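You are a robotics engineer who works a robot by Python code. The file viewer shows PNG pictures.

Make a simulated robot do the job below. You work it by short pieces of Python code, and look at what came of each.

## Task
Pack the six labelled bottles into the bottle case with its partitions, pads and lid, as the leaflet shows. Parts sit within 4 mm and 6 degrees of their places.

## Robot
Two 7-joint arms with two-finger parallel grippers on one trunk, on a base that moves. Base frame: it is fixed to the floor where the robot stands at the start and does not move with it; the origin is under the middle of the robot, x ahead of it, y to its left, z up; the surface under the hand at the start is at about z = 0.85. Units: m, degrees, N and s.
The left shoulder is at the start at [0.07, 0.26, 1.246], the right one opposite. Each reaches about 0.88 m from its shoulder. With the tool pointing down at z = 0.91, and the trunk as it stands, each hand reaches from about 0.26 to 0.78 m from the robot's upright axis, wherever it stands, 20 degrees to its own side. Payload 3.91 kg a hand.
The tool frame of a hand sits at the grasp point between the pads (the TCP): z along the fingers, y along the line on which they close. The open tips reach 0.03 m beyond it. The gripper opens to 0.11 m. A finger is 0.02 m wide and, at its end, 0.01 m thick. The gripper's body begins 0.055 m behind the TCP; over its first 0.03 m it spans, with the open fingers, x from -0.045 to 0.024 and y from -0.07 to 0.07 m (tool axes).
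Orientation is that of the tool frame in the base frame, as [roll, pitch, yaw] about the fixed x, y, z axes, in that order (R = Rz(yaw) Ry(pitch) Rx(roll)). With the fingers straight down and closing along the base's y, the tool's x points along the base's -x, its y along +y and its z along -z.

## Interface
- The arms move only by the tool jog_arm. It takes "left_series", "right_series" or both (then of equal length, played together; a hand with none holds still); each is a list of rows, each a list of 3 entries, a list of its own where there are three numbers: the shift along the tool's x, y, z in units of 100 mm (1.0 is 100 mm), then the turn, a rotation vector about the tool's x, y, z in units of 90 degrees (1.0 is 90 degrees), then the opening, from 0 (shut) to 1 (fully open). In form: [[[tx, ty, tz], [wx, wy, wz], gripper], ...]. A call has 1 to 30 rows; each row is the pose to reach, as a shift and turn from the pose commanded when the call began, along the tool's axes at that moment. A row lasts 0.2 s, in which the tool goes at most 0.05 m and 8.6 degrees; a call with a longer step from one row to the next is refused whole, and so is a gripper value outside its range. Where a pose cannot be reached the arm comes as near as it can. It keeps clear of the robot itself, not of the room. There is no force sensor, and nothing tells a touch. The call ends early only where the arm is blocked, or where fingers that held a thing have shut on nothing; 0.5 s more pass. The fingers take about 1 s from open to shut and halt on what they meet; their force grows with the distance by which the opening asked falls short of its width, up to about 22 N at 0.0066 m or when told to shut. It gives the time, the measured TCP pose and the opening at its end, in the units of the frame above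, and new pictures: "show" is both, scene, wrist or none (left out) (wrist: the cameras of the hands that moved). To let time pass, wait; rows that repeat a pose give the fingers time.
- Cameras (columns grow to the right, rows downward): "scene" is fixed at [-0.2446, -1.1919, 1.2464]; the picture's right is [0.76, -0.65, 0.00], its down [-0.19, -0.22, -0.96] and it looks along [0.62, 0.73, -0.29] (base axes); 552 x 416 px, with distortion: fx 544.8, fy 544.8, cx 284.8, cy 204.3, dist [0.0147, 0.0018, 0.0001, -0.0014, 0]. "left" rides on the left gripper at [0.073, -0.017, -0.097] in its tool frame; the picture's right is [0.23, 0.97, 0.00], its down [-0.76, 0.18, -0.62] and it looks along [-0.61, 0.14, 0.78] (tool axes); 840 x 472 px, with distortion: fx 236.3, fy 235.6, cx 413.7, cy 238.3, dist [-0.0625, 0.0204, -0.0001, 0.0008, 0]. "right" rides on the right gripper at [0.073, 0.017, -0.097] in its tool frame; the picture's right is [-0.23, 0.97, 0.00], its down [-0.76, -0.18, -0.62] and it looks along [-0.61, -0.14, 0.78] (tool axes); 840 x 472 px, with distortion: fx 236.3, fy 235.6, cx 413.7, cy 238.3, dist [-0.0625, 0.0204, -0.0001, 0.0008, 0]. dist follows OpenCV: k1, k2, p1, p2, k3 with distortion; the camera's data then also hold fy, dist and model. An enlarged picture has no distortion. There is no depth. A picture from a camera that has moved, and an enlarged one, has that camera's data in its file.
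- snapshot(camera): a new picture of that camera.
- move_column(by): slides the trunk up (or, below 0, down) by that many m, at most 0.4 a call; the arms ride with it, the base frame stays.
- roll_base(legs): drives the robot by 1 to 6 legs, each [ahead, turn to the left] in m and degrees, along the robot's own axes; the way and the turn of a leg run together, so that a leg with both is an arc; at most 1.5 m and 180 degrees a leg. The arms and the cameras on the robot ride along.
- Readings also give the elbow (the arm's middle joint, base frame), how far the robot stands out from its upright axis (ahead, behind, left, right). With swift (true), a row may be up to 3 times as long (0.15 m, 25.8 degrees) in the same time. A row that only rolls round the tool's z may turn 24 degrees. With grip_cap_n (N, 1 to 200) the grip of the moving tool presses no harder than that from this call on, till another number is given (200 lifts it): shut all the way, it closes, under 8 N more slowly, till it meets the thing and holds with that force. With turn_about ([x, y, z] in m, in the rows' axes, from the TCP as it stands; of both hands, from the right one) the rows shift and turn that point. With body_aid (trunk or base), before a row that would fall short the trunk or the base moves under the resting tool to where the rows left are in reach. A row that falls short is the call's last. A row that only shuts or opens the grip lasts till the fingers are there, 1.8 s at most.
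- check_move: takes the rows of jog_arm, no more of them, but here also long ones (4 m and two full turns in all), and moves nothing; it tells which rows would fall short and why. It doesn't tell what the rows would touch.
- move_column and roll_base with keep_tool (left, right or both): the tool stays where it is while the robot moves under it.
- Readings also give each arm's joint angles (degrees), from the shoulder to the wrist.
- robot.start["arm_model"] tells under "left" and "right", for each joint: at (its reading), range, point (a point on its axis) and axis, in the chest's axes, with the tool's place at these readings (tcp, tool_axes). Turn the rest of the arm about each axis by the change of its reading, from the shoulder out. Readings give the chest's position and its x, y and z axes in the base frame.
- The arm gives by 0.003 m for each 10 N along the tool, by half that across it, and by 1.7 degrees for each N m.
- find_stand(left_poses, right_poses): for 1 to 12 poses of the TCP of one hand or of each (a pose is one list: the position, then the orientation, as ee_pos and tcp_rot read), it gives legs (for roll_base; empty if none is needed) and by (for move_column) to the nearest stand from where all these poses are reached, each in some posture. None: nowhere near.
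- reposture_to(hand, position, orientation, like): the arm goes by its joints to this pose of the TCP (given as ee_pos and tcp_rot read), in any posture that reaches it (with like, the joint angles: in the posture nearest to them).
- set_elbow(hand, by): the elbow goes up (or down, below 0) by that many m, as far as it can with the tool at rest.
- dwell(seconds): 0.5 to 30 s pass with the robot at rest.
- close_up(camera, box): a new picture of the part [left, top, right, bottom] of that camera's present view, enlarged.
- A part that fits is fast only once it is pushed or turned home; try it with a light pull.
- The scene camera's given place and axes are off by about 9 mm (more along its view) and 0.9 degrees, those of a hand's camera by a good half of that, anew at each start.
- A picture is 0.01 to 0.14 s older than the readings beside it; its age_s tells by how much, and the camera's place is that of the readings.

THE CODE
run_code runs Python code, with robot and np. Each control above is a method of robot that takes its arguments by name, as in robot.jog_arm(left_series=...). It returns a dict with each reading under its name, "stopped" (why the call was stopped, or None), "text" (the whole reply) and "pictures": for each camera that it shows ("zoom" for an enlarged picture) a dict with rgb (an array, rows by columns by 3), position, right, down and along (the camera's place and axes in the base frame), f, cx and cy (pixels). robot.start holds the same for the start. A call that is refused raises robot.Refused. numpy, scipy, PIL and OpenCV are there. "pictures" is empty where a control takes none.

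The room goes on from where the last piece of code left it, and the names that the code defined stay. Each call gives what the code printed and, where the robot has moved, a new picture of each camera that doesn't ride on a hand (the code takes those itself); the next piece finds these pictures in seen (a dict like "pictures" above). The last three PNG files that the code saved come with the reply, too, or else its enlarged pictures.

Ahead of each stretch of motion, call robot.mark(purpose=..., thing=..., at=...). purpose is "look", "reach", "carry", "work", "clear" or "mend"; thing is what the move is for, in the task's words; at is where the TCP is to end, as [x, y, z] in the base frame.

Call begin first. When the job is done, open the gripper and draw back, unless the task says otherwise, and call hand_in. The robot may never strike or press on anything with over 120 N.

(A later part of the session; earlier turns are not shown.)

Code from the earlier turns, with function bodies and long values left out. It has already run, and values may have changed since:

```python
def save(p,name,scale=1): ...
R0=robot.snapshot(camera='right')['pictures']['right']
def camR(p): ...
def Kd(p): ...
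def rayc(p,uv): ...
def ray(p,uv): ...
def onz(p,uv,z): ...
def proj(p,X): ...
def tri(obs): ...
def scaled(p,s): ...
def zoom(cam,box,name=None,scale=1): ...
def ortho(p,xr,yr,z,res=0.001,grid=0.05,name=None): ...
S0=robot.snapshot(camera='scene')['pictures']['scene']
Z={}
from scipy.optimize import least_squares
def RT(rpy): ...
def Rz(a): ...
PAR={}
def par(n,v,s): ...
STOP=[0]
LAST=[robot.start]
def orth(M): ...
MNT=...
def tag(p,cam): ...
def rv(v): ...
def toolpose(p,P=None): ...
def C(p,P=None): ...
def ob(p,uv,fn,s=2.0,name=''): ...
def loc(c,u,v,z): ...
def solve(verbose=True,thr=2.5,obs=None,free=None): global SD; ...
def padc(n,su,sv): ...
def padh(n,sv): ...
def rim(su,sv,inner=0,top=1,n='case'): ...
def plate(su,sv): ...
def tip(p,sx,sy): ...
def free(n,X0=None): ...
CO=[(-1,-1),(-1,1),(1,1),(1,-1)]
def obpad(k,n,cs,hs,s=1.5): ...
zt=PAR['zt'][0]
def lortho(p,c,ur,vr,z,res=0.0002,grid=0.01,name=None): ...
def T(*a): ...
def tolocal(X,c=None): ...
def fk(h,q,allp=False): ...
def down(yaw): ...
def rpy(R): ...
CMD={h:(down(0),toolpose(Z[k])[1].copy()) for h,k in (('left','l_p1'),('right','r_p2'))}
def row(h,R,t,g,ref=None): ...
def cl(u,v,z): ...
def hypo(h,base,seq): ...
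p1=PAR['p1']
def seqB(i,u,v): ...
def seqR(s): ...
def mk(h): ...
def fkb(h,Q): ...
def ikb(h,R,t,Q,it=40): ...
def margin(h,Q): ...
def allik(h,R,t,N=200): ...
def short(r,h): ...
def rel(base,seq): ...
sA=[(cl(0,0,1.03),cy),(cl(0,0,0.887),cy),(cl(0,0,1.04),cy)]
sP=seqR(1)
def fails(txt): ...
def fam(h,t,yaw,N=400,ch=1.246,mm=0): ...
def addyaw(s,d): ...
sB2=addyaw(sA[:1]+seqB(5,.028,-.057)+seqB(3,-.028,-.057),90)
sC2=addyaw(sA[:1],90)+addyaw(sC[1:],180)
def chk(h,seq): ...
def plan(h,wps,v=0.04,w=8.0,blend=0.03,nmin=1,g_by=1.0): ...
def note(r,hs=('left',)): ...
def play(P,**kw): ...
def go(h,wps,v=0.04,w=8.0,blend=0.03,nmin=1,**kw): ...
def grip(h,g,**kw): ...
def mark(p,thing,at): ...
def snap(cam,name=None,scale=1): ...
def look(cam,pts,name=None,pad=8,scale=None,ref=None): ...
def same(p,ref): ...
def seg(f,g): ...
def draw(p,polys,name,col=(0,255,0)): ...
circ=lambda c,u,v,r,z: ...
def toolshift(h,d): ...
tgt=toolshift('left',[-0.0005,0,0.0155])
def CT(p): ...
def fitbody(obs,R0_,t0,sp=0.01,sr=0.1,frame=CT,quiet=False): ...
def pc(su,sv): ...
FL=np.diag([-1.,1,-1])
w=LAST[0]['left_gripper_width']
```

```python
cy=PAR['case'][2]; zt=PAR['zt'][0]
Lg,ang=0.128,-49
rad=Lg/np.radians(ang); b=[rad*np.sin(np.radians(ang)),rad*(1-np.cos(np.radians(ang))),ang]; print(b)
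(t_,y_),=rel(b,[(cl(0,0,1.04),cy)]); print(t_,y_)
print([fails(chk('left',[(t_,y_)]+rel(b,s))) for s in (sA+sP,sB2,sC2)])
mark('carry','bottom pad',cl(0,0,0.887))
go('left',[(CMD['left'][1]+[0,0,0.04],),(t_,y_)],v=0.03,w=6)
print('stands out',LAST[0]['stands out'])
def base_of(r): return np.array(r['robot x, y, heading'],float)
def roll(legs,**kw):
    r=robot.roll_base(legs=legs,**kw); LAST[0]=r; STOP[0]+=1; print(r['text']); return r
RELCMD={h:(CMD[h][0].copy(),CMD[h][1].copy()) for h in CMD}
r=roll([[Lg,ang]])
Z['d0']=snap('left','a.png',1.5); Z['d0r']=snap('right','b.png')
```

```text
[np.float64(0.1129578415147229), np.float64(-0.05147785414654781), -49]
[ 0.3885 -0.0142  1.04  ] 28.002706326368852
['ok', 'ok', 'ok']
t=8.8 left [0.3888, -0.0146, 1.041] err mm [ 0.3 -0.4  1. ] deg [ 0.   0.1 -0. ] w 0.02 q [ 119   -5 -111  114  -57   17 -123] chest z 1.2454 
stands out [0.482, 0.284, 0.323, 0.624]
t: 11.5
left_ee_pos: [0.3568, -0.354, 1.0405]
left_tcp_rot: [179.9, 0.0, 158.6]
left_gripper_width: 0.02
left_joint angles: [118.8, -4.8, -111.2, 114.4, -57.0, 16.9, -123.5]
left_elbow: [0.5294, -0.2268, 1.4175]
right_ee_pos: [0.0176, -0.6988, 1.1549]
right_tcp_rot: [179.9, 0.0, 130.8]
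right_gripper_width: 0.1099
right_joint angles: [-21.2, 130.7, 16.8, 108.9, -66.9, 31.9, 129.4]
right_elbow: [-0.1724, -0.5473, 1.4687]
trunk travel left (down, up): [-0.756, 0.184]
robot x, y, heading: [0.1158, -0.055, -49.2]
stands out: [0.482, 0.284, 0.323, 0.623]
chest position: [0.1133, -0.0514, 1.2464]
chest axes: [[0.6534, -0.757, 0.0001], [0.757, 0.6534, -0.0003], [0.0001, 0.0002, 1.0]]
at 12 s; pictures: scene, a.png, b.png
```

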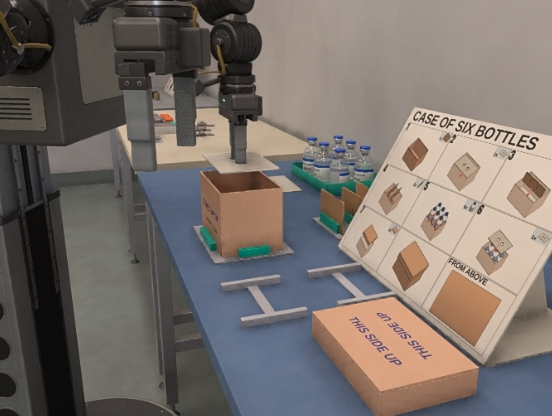

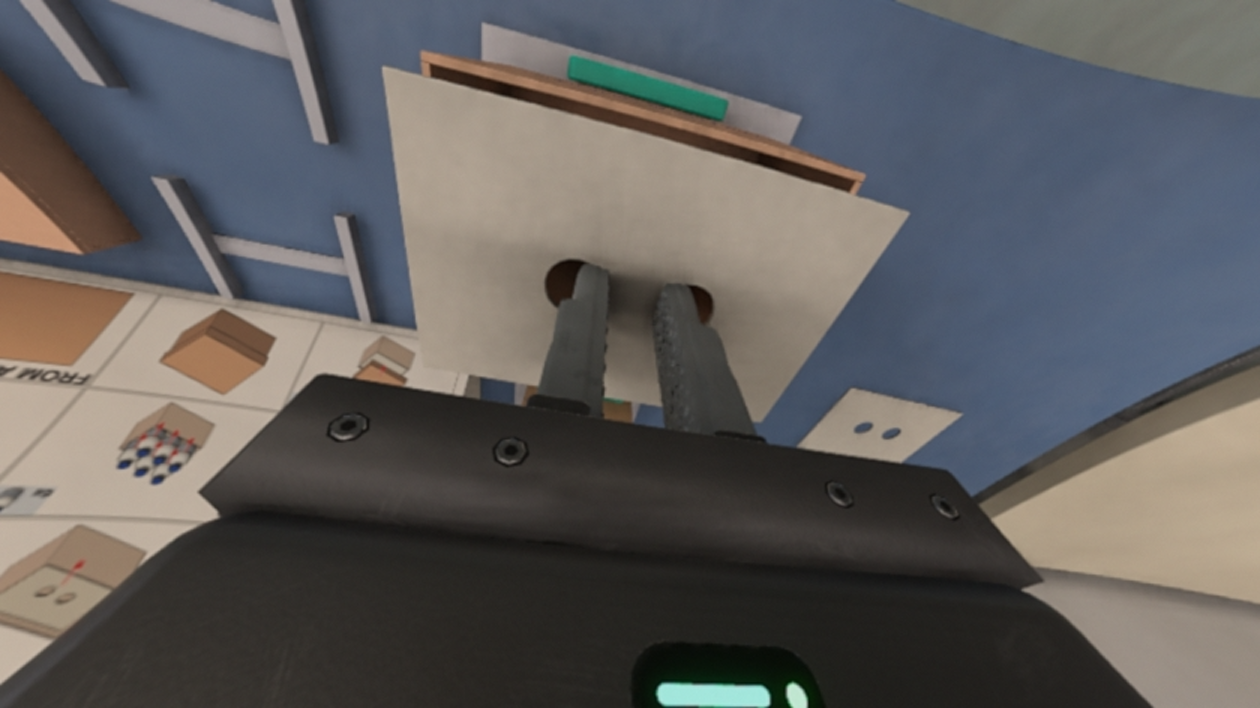

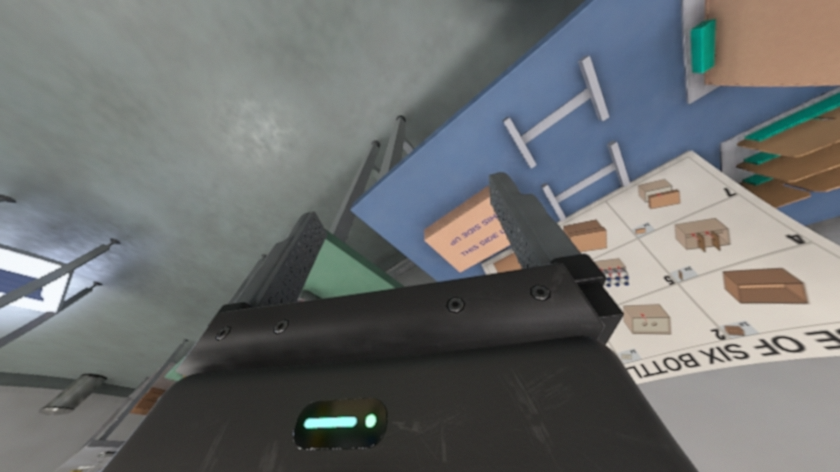

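```python
BASE=[np.zeros(3)]
def rebase():
    r=LAST[0]; ax=np.array(r['chest axes']); hd=np.degrees(np.arctan2(ax[0,1],ax[0,0])); c=np.array(r['chest position'])
    b0=BASE[0]; new=np.array([c[0],c[1],hd]); Rd=Rz(hd-b0[2])
    for h in CMD:
        CMD[h]=(Rd@CMD[h][0],Rd@(CMD[h][1]-[b0[0],b0[1],0])+[new[0],new[1],0])
    BASE[0]=new
    for h in CMD: print(h,CMD[h][1],np.array(r[h+'_ee_pos'])-CMD[h][1],rpy(CMD[h][0]))
rebase()
Z['d1']=tag(zoom('left',[245,5,615,290],'a.png',1.5),'left')
Z['d2']=tag(zoom('scene',[192,135,292,205],'b.png',2),'scene')
Z['d3']=tag(zoom('left',[520,245,660,324],'c.png',1.5),'left')
```

```text
left [ 0.3564 -0.3548  1.04  ] [0.0004 0.0008 0.0005] [180.0, 0.0, 158.80162755910237]
right [ 0.0193 -0.6986  1.154 ] [-0.0017 -0.0002  0.0009] [180.0, 0.0, 130.79892123273353]
at 12 s; pictures: a.png, b.png, c.png
```

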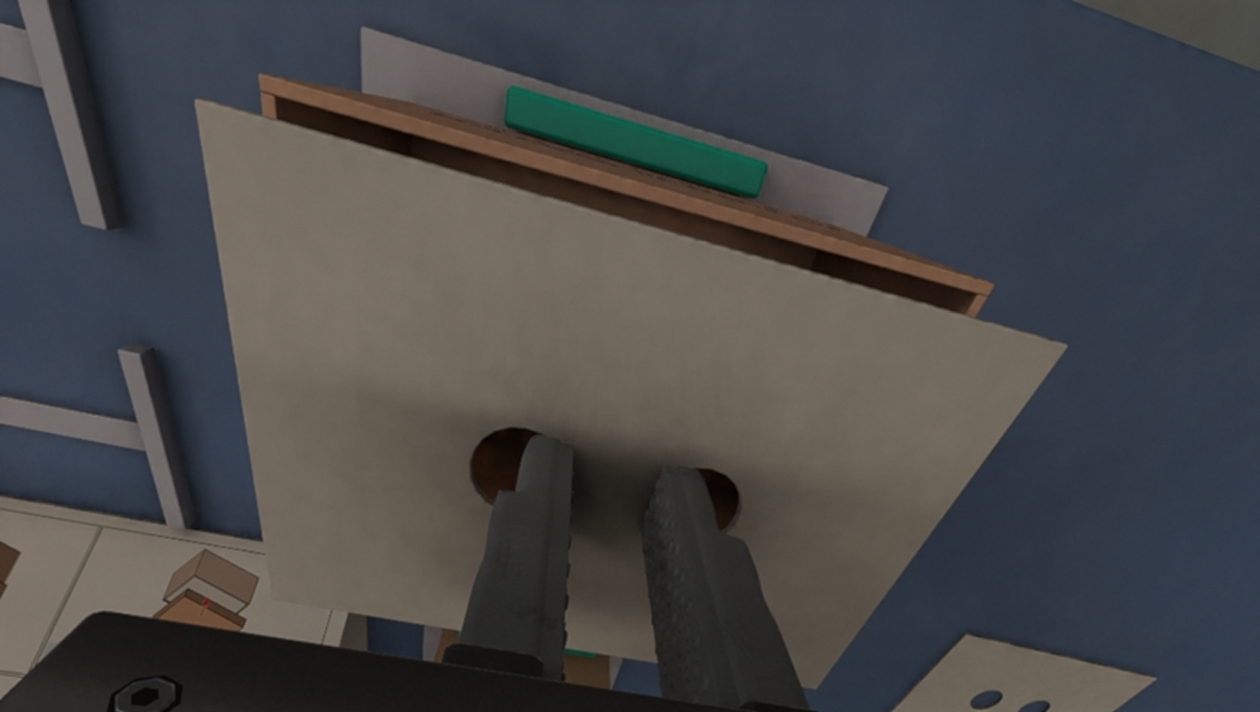

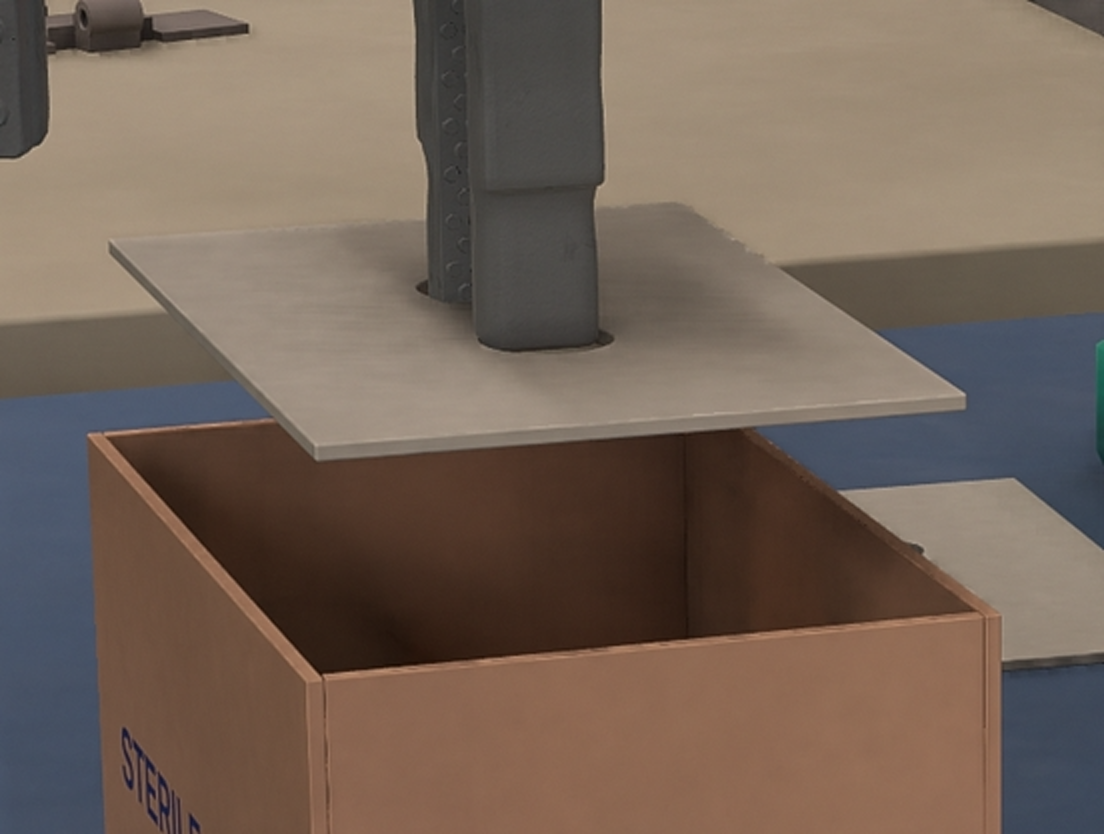

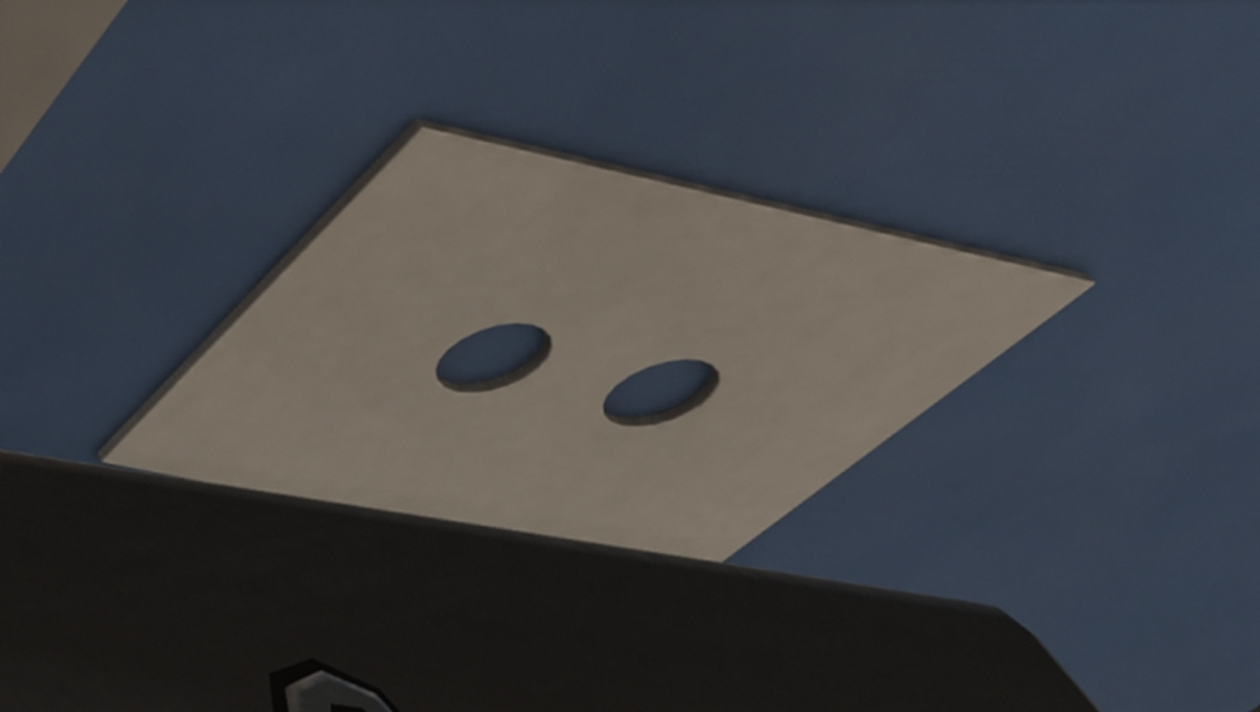

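```python
par('h1',[0.357,-0.354,1.013,0,0,0],[.01]*3+[.05]*3)
def held(n,X,yaw=None):
    y=cy if yaw is None else yaw
    return lambda P: P[n][:3]+rv(P[n][3:])@Rz(y)@np.array(X(P) if callable(X) else X,float)
def hp(n,su,sv,b=0): return held(n,lambda P:[su*P['padD'][1]/2,sv*P['padD'][0]/2,-b*P['padT'][0]])
for c,uv in zip(CO,[(195,99),(1068,346),(816,688),(271,599)]): ob('d1',uv,hp('h1',*c),1.5,'held')
for c,uv in {(-1,1):(109,242),(-1,-1):(315,446),(1,-1):(965,394),(-1,-1,1):(316,461),(1,-1,1):(965,409)}.items(): ob('d2',uv,hp('h1',*c),1.5,'held')
for c,uv in {(-1,-1):(259,74),(-1,1):(993,286),(-1,-1,1):(275,95),(-1,1,1):(976,295)}.items(): ob('d1',uv,rim(*c),1.5,'rim')
for c,uv in {(-1,1):(87,434),(-1,-1):(305,683),(1,-1):(1001,615),(-1,1,1):(106,436),(-1,-1,1):(320,674),(1,-1,1):(977,611)}.items(): ob('d2',uv,rim(*c),1.5,'rim')
ob('d1',(362,27),plate(-1,-1)); ob('d1',(888,188),plate(-1,1))
obpad('d3','p2',[(422,126),(1094,283),None,(103,460)],[(494,358),(661.5,392.5)],2)
solve(verbose=['m_left','m_scene','zt','padD','padT','case','caseD','h1','p2',Z['d1']['stop']])
print('pad rel case',tolocal(PAR['h1'][:3]),'yaw',cy+np.degrees(PAR['h1'][5])-PAR['case'][2],'tilt',np.degrees(PAR['h1'][3:5]))
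R,t=toolpose(Z['d1']); print(t,rpy(R),R.T@(PAR['h1'][:3]-t))
```

```text
rms 0.48616060969838537
m_left [-0.0044  0.0034  0.0083 -0.0025  0.0036 -0.0001] +- [0.0002 0.0003 0.0005 0.0013 0.0013 0.0011]
m_scene [-0.0062  0.0032  0.0022 -0.0049  0.0071  0.0023] +- [0.0015 0.0012 0.002  0.001  0.0013 0.001 ]
zt [0.8503] +- [0.0007]
padD [0.1668 0.109  0.0439] +- [0.0003 0.0002 0.0003]
padT [0.0025] +- [0.0002]
case [  0.3566  -0.3544 -21.1321] +- [0.0004 0.0003 0.0836]
caseD [0.1751 0.1176 0.1223 0.0029] +- [0.0004 0.0003 0.0004 0.0001]
h1 [ 0.3573 -0.3535  1.0127 -0.0004  0.0023 -0.0085] +- [0.0004 0.0004 0.0006 0.0019 0.0025 0.0017]
p2 [  0.6764  -0.0753 -23.9344] +- [0.0007 0.0005 0.114 ]
n_left_6 [ 0.0006  0.0004 -0.0001  0.0001 -0.0001  0.0002] +- [0.0004 0.0003 0.0003 0.0009 0.0009 0.0008]
pad rel case [0.0004 0.0011 1.0127] yaw -0.3544359751737396 tilt [-0.0248  0.13  ]
[ 0.357  -0.3535  1.0404] [179.9609329497281, 0.0019205523144488995, 158.5774804553409] [-0.0003  0.      0.0277]
at 12 s; pictures: none, as the robot has not moved
```

```python
dyaw=-(cy+np.degrees(PAR['h1'][5])-PAR['case'][2]); d=np.r_[PAR['case'][:2]-PAR['h1'][:2],0]
cy=PAR['case'][2]; zt=PAR['zt'][0]; zrim=zt+PAR['plT'][0]+PAR['caseD'][2]; print(zrim)
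go('left',[(CMD['left'][1]+d+[0,0,-0.0325],Rz(dyaw)@CMD['left'][0])],v=0.015)
Z['e1']=tag(zoom('left',[235,0,625,290],'a.png',1.5),'left')
Z['e2']=tag(zoom('scene',[192,135,292,205],'b.png',2),'scene')
```

```text
0.9759479963842647
t=12.8 left [0.3576, -0.3552, 1.0061] err mm [ 2.   0.5 -1.4] deg [ 0.1  0.1 -0.1] w 0.02 q [ 115   -6 -114  114  -56   13 -124] chest z 1.2464
at 13 s; pictures: scene, a.png, b.png
```

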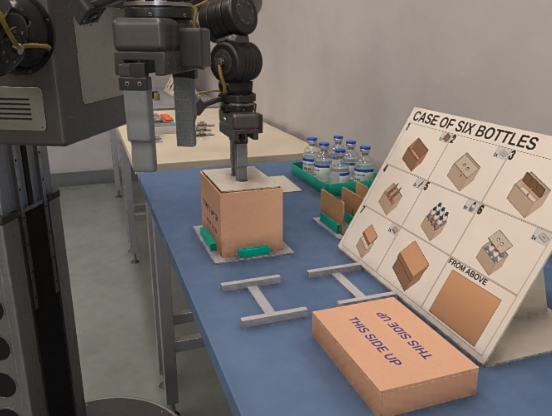

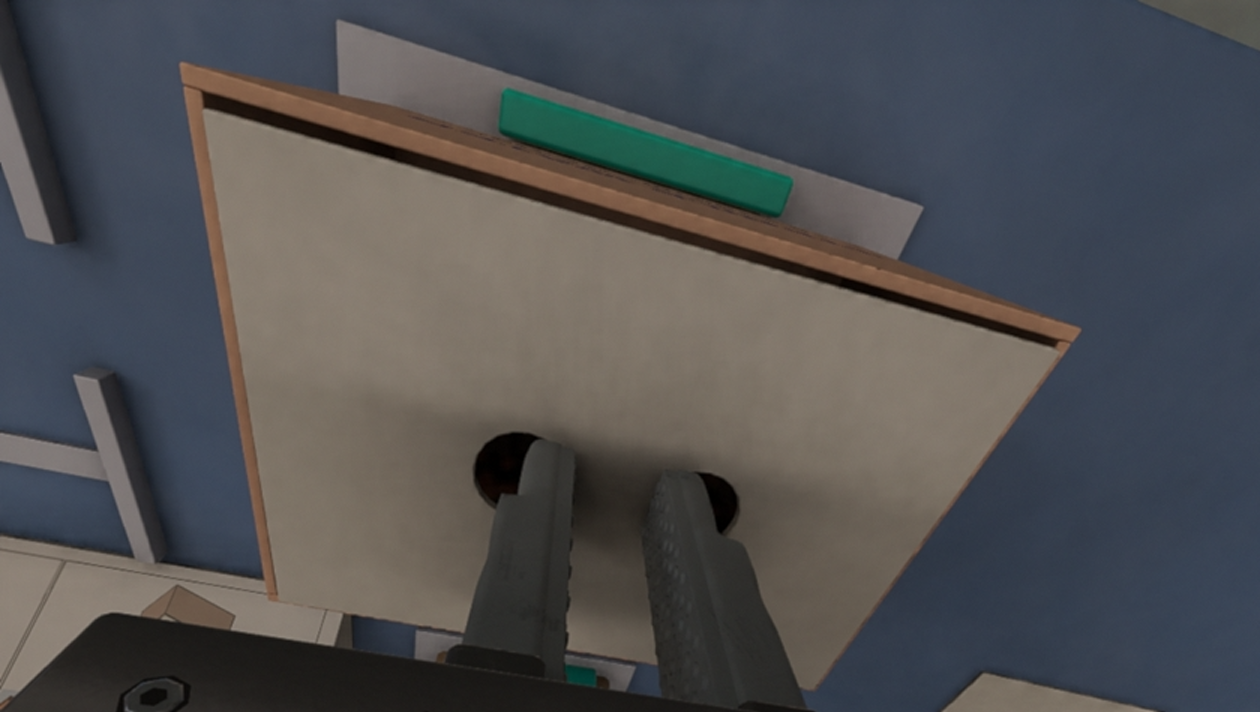

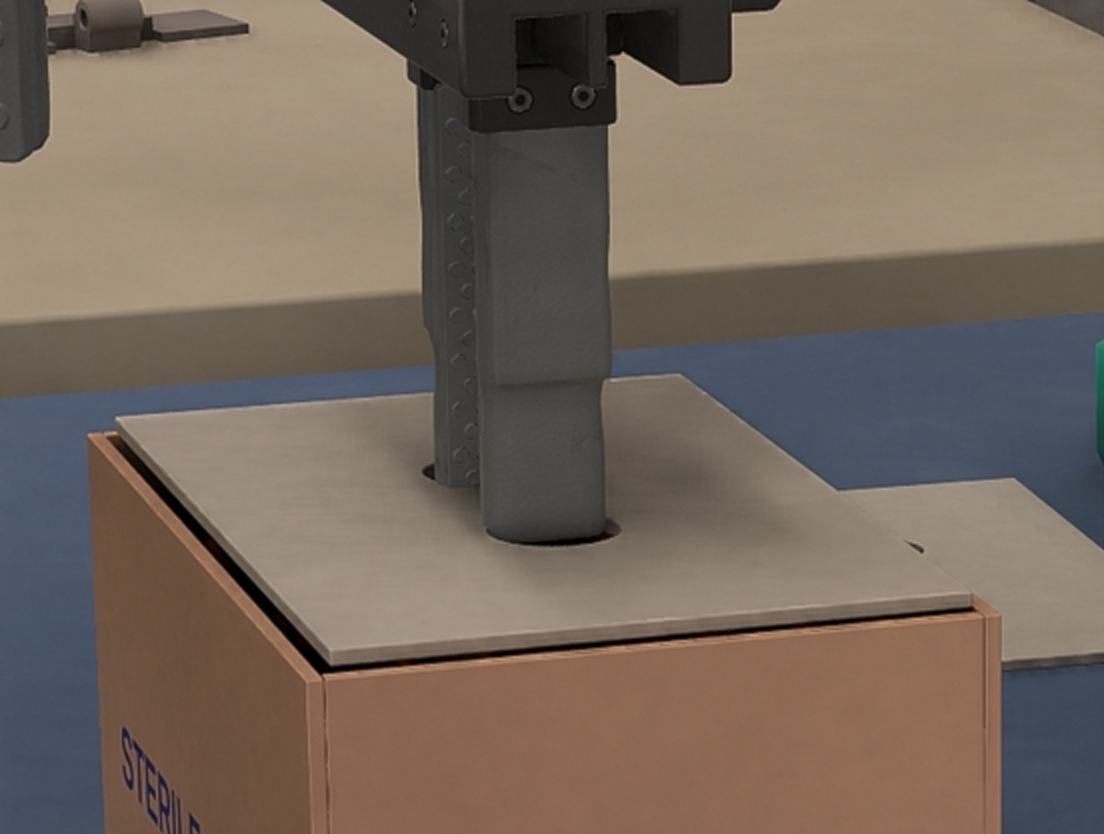

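```python
par('h2',[0.357,-0.354,0.98,0,0,0],[.01]*3+[.05]*3)
for c,uv in zip(CO,[(204,108),(1059,349),(815,689),(277,601)]): ob('e1',uv,hp('h2',*c),1.5,'held')
for c,uv in {(-1,1):(116,417),(-1,-1):(330,652),(1,-1):(972,593),(1,1):(680,374),(-1,-1,1):(331,667),(1,-1,1):(972,607)}.items(): ob('e2',uv,hp('h2',*c),1.5,'held')
for c,uv in {(-1,-1):(179,62),(-1,1):(1081,330),(-1,-1,1):(202,91),(-1,1,1):(1060,340),(1,-1):(268,599)}.items(): ob('e1',uv,rim(*c),1.5,'rim')
ob('e1',(336,19),plate(-1,-1)); ob('e1',(924,207),plate(-1,1))
solve(verbose=['zt','padD','case','caseD','h2',Z['e1']['stop']])
print('pad rel case',tolocal(PAR['h2'][:3]),'yaw',cy+np.degrees(PAR['h2'][5])-PAR['case'][2],'tilt',np.degrees(PAR['h2'][3:5]))
R,t=toolpose(Z['e1']); print(t,rpy(R),R.T@(PAR['h2'][:3]-t),CMD['left'][1])
```

```text
rms 0.49703891733085953
zt [0.8503] +- [0.0007]
padD [0.1668 0.109  0.044 ] +- [0.0003 0.0002 0.0003]
case [  0.3565  -0.3546 -21.1153] +- [0.0003 0.0003 0.0744]
caseD [0.1752 0.1174 0.1223 0.0029] +- [0.0004 0.0003 0.0004 0.0001]
h2 [ 0.3571 -0.3547  0.9792  0.0039  0.0007  0.0033] +- [0.0003 0.0003 0.0006 0.0018 0.0021 0.0016]
n_left_7 [-0.      0.0002  0.0004  0.0004  0.0002 -0.0003] +- [0.0003 0.0003 0.0003 0.001  0.001  0.0009]
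pad rel case [0.0006 0.0001 0.9792] yaw 0.17010894055456305 tilt [0.2229 0.0417]
[ 0.357  -0.3546  1.0067] [179.87750387032662, -0.06464012366655353, 159.11147259195647] [-0.0002 -0.0001  0.0276] [ 0.3556 -0.3557  1.0075]
at 13 s; pictures: none, as the robot has not moved
```

```python
cy=PAR['case'][2]
def uvz(u,v,z): return Rz(cy)@np.array([u,v,z],float)
t0=CMD['left'][1]+uvz(-0.0005,0,0); Rn=Rz(-0.15)@CMD['left'][0]
zs=[0.0005,0.003,0.008,0.018,0.032,0.048,0.064,0.080,0.094,0.105,0.113,0.1175,0.1198]
play({'left':[(Rn,t0-[0,0,z],0.0) for z in zs]})
Z['f1']=tag(zoom('left',[150,0,720,320],'a.png',1.5),'left')
Z['f2']=tag(zoom('scene',[185,135,305,270],'b.png',2),'scene')
```

```text
t=15.7 left [0.355, -0.3558, 0.8875] err mm [-0.1 -0.3 -0.2] deg [ 0.  -0.   0.1] w 0.02 q [ 100  -10 -123  107  -54    0 -128] chest z 1.2464
at 16 s; pictures: scene, a.png, b.png
```

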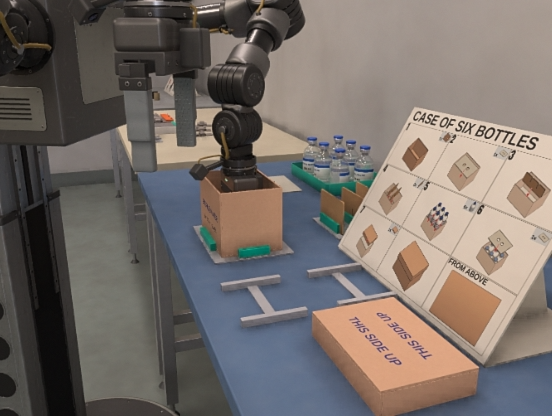

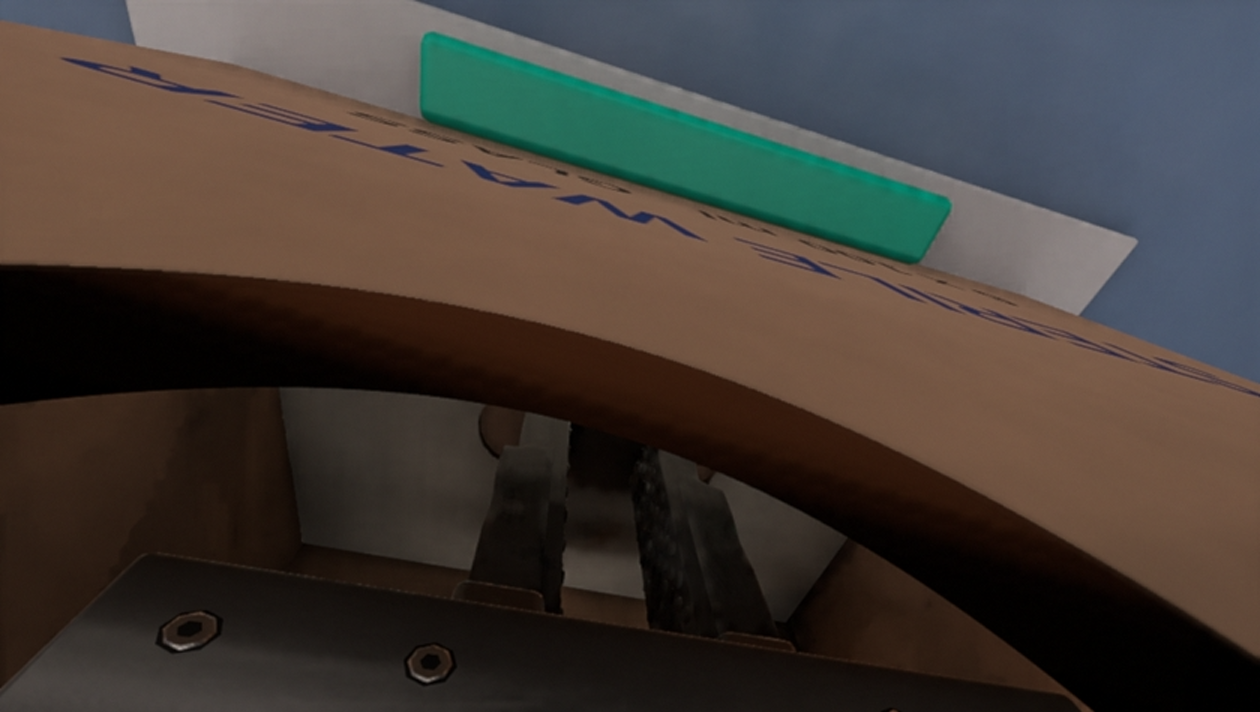

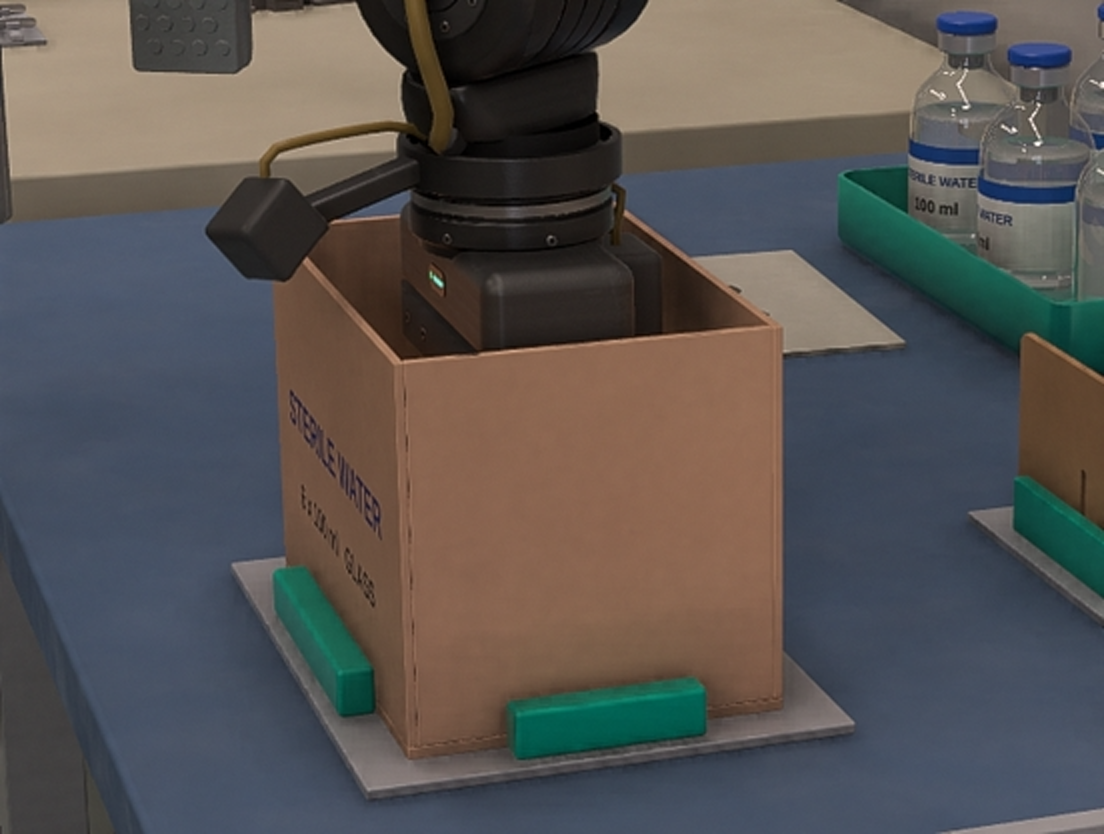

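```python
mark('clear','bottom pad',cl(0,0,1.03))
grip('left',0.033/0.11)
go('left',[(CMD['left'][1]+[0,0,0.145],)],v=0.035)
Z['g1']=look('left',[cl(a*.06,b*.09,zrim) for a,b in CO],'a.png')
# leaflet's left edge
q=C(R0); n=np.cross(ray(q,(402,146))[0],ray(q,(388,288))[0]); s=C(S0); v=ray(s,(414,107))[0]
X=s['position']+v*(n@(q['position']-s['position']))/(n@v); print(X,tolocal(X))
Z['g2']=tag(zoom('right',[700,80,840,215],'b.png',1.5),'right')
```

```text
t=16.4 left [0.3554, -0.3556, 0.8871] err mm [ 0.3 -0.1 -0.6] deg [ 0.  -0.  -0.4] w 0.0331 q [ 100  -10 -124  107  -54    0 -128] chest z 1.2464 
t=18.0 left [0.356, -0.3541, 1.0335] err mm [0.9 1.4 0.8] deg [ 0.  -0.  -0.4] w 0.0331 q [ 117   -5 -110  114  -59   16 -124] chest z 1.2464 
[ 0.6114 -0.5671  1.1141] [ 0.3144 -0.1064  1.1141]
at 18 s; pictures: scene, a.png, b.png
```

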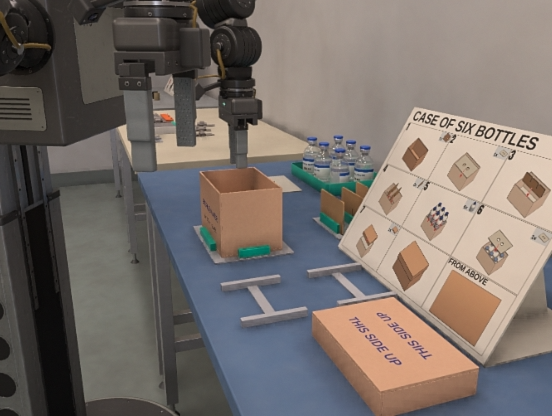

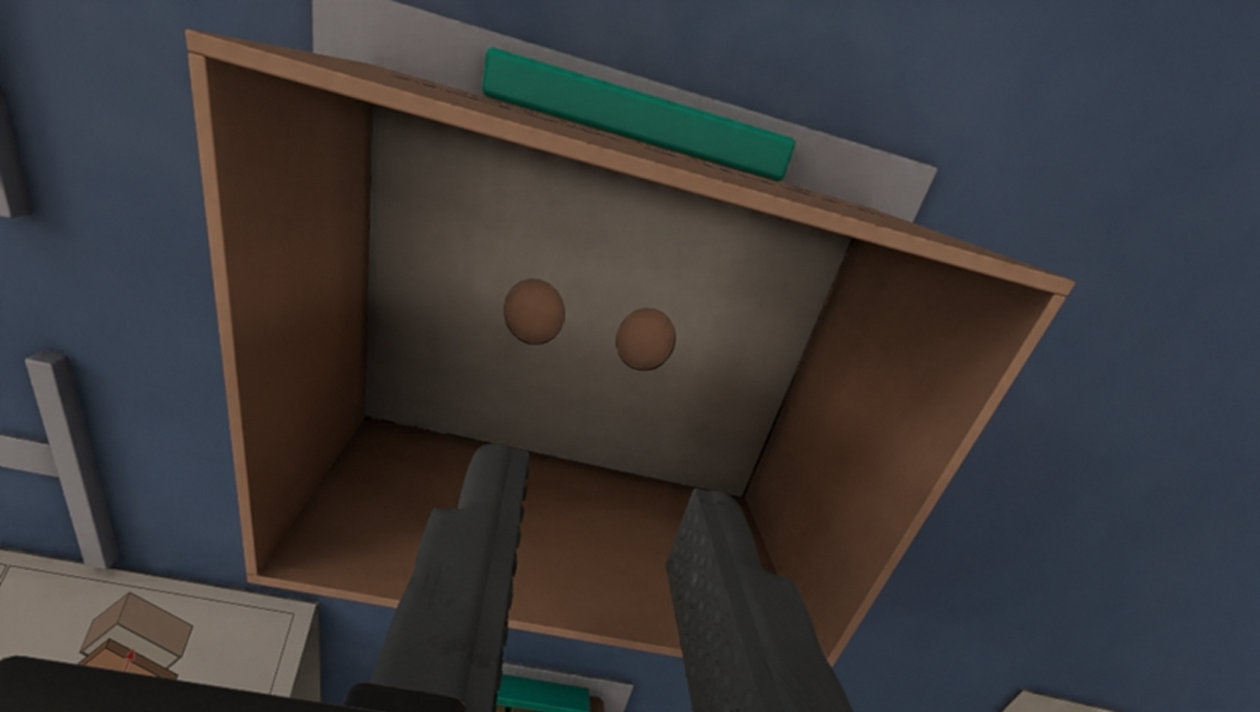

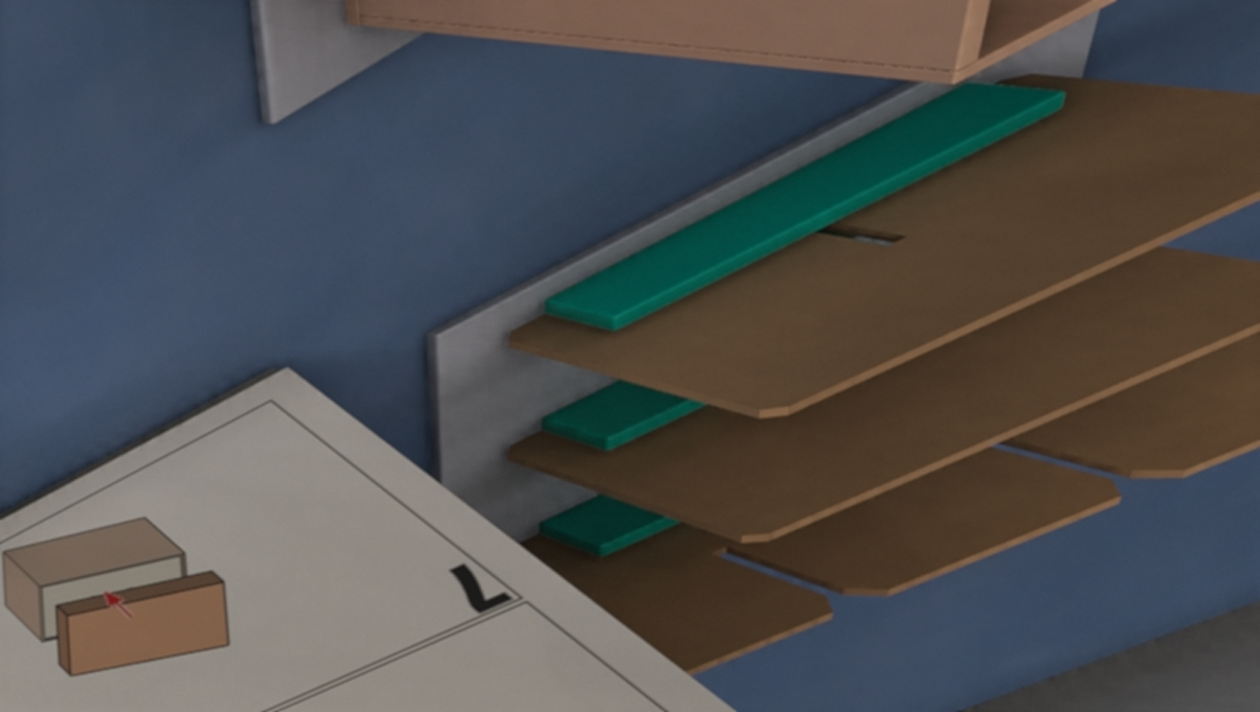

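```python
for c,uv in {(-1,-1):(185,30),(-1,1):(1074,285),(-1,-1,1):(205,56),(-1,1,1):(1053,294),(1,-1):(246,583),(1,-1,1):(257,575)}.items(): ob('g1',uv,rim(*c),1.5,'rim')
par('pb',[0.3565,-0.3546,0.859,0,0,0],[.01]*3+[.001,.001,.05])
ob('g1',(534,311.5),held('pb',[0,-.022,0]),1.); ob('g1',(645.5,339.5),held('pb',[0,.022,0]),1.); ob('g1',(366,416),hp('pb',1,-1),2); ob('g1',(741,497),hp('pb',1,1),2)
solve(verbose=['zt','case','caseD','pb'])
for nm,a in dict(s1_top_m=('l_rack',(302,254),'r_tipB',(355,272),'s_bot',(570,525)),s1_top_p=('l_rack',(655,438),'s_bot',(440,444)),
   s2_top_m=('l_rack',(321,385),'r_tipB',(317,450)),s2_top_p=('l_rack',(646,543),'r_tipB',(716,496),'s_bot',(573,430)),
   L_top_m=('l_rack',(244,455),'r_tipB',(181,592)),L_top_p=('l_rack',(712,669),'r_tipB',(753,654),'s_bot',(664,398))).items():
    X,e=T(*a); print(nm,X,tolocal(X),e)
def chkP(h,P):
    idx=np.unique(np.linspace(0,len(P)-1,min(len(P),30)).round().astype(int))
    return robot.check_move(**{h+'_series':[row(h,*P[i]) for i in idx]})['text']
def sgo(h,wps,v=0.04,w=8.0,blend=0.03,nmin=1,**kw):
    P=plan(h,wps,v,w,blend,nmin); txt=chk(h,[(P[i][1],P[i][0]) for i in np.unique(np.linspace(0,len(P)-1,min(len(P),30)).round().astype(int))])
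    if 'every row' not in txt: raise RuntimeError(txt)
    return play({h:P},**kw)
mark('reach','long partition',cl(0.299,0.008,0.9285))
sgo('left',[(cl(0.299,0.008,1.01),cy+90,0.02/0.11),(cl(0.299,0.008,0.965),)])
Z['h0']=snap('left','a.png',1.5)
Z['h1']=look('left',[cl(u,v,z) for u in (0.19,0.32) for v in (-.09,.09) for z in (.853,.925)],'b.png')
Z['h2']=tag(zoom('scene',[310,80,470,230],'c.png',2),'scene')
```

```text
rms 0.5059792819689317
zt [0.8502] +- [0.0007]
case [  0.3564  -0.3546 -21.1205] +- [0.0003 0.0002 0.0713]
caseD [0.1752 0.1176 0.1224 0.0029] +- [0.0003 0.0003 0.0003 0.0001]
pb [ 0.3556 -0.3551  0.86    0.     -0.      0.0001] +- [0.0006 0.0004 0.0018 0.001  0.001  0.0058]
s1_top_m [ 0.5238 -0.4752  0.924 ] [ 0.1997 -0.0522  0.924 ] [0.0004, 0.0004, 0.0003]
s1_top_p [ 0.5633 -0.377   0.9221] [0.2011 0.0537 0.9221] [0.0007, 0.0007]
s2_top_m [ 0.5709 -0.4936  0.9233] [ 0.2502 -0.0523  0.9233] [0.0001, 0.0001]
s2_top_p [ 0.6093 -0.3955  0.9225] [0.2507 0.053  0.9225] [0.0003, 0.0003, 0.0006]
L_top_m [ 0.6071 -0.5381  0.9237] [ 0.3    -0.0808  0.9237] [0.0003, 0.0003]
L_top_p [ 0.6661 -0.3871  0.9228] [0.3006 0.0812 0.9228] [0.0002, 0.0002, 0.0001]
t=21.2 left [0.637, -0.4557, 0.9655] err mm [-1.1 -0.8  0.5] deg [ 0.2 -0.2 -0.2] w 0.0191 q [ 100    3 -124   57  -66   26  -95] chest z 1.2465
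at 21 s; pictures: scene, a.png, b.png, c.png
```

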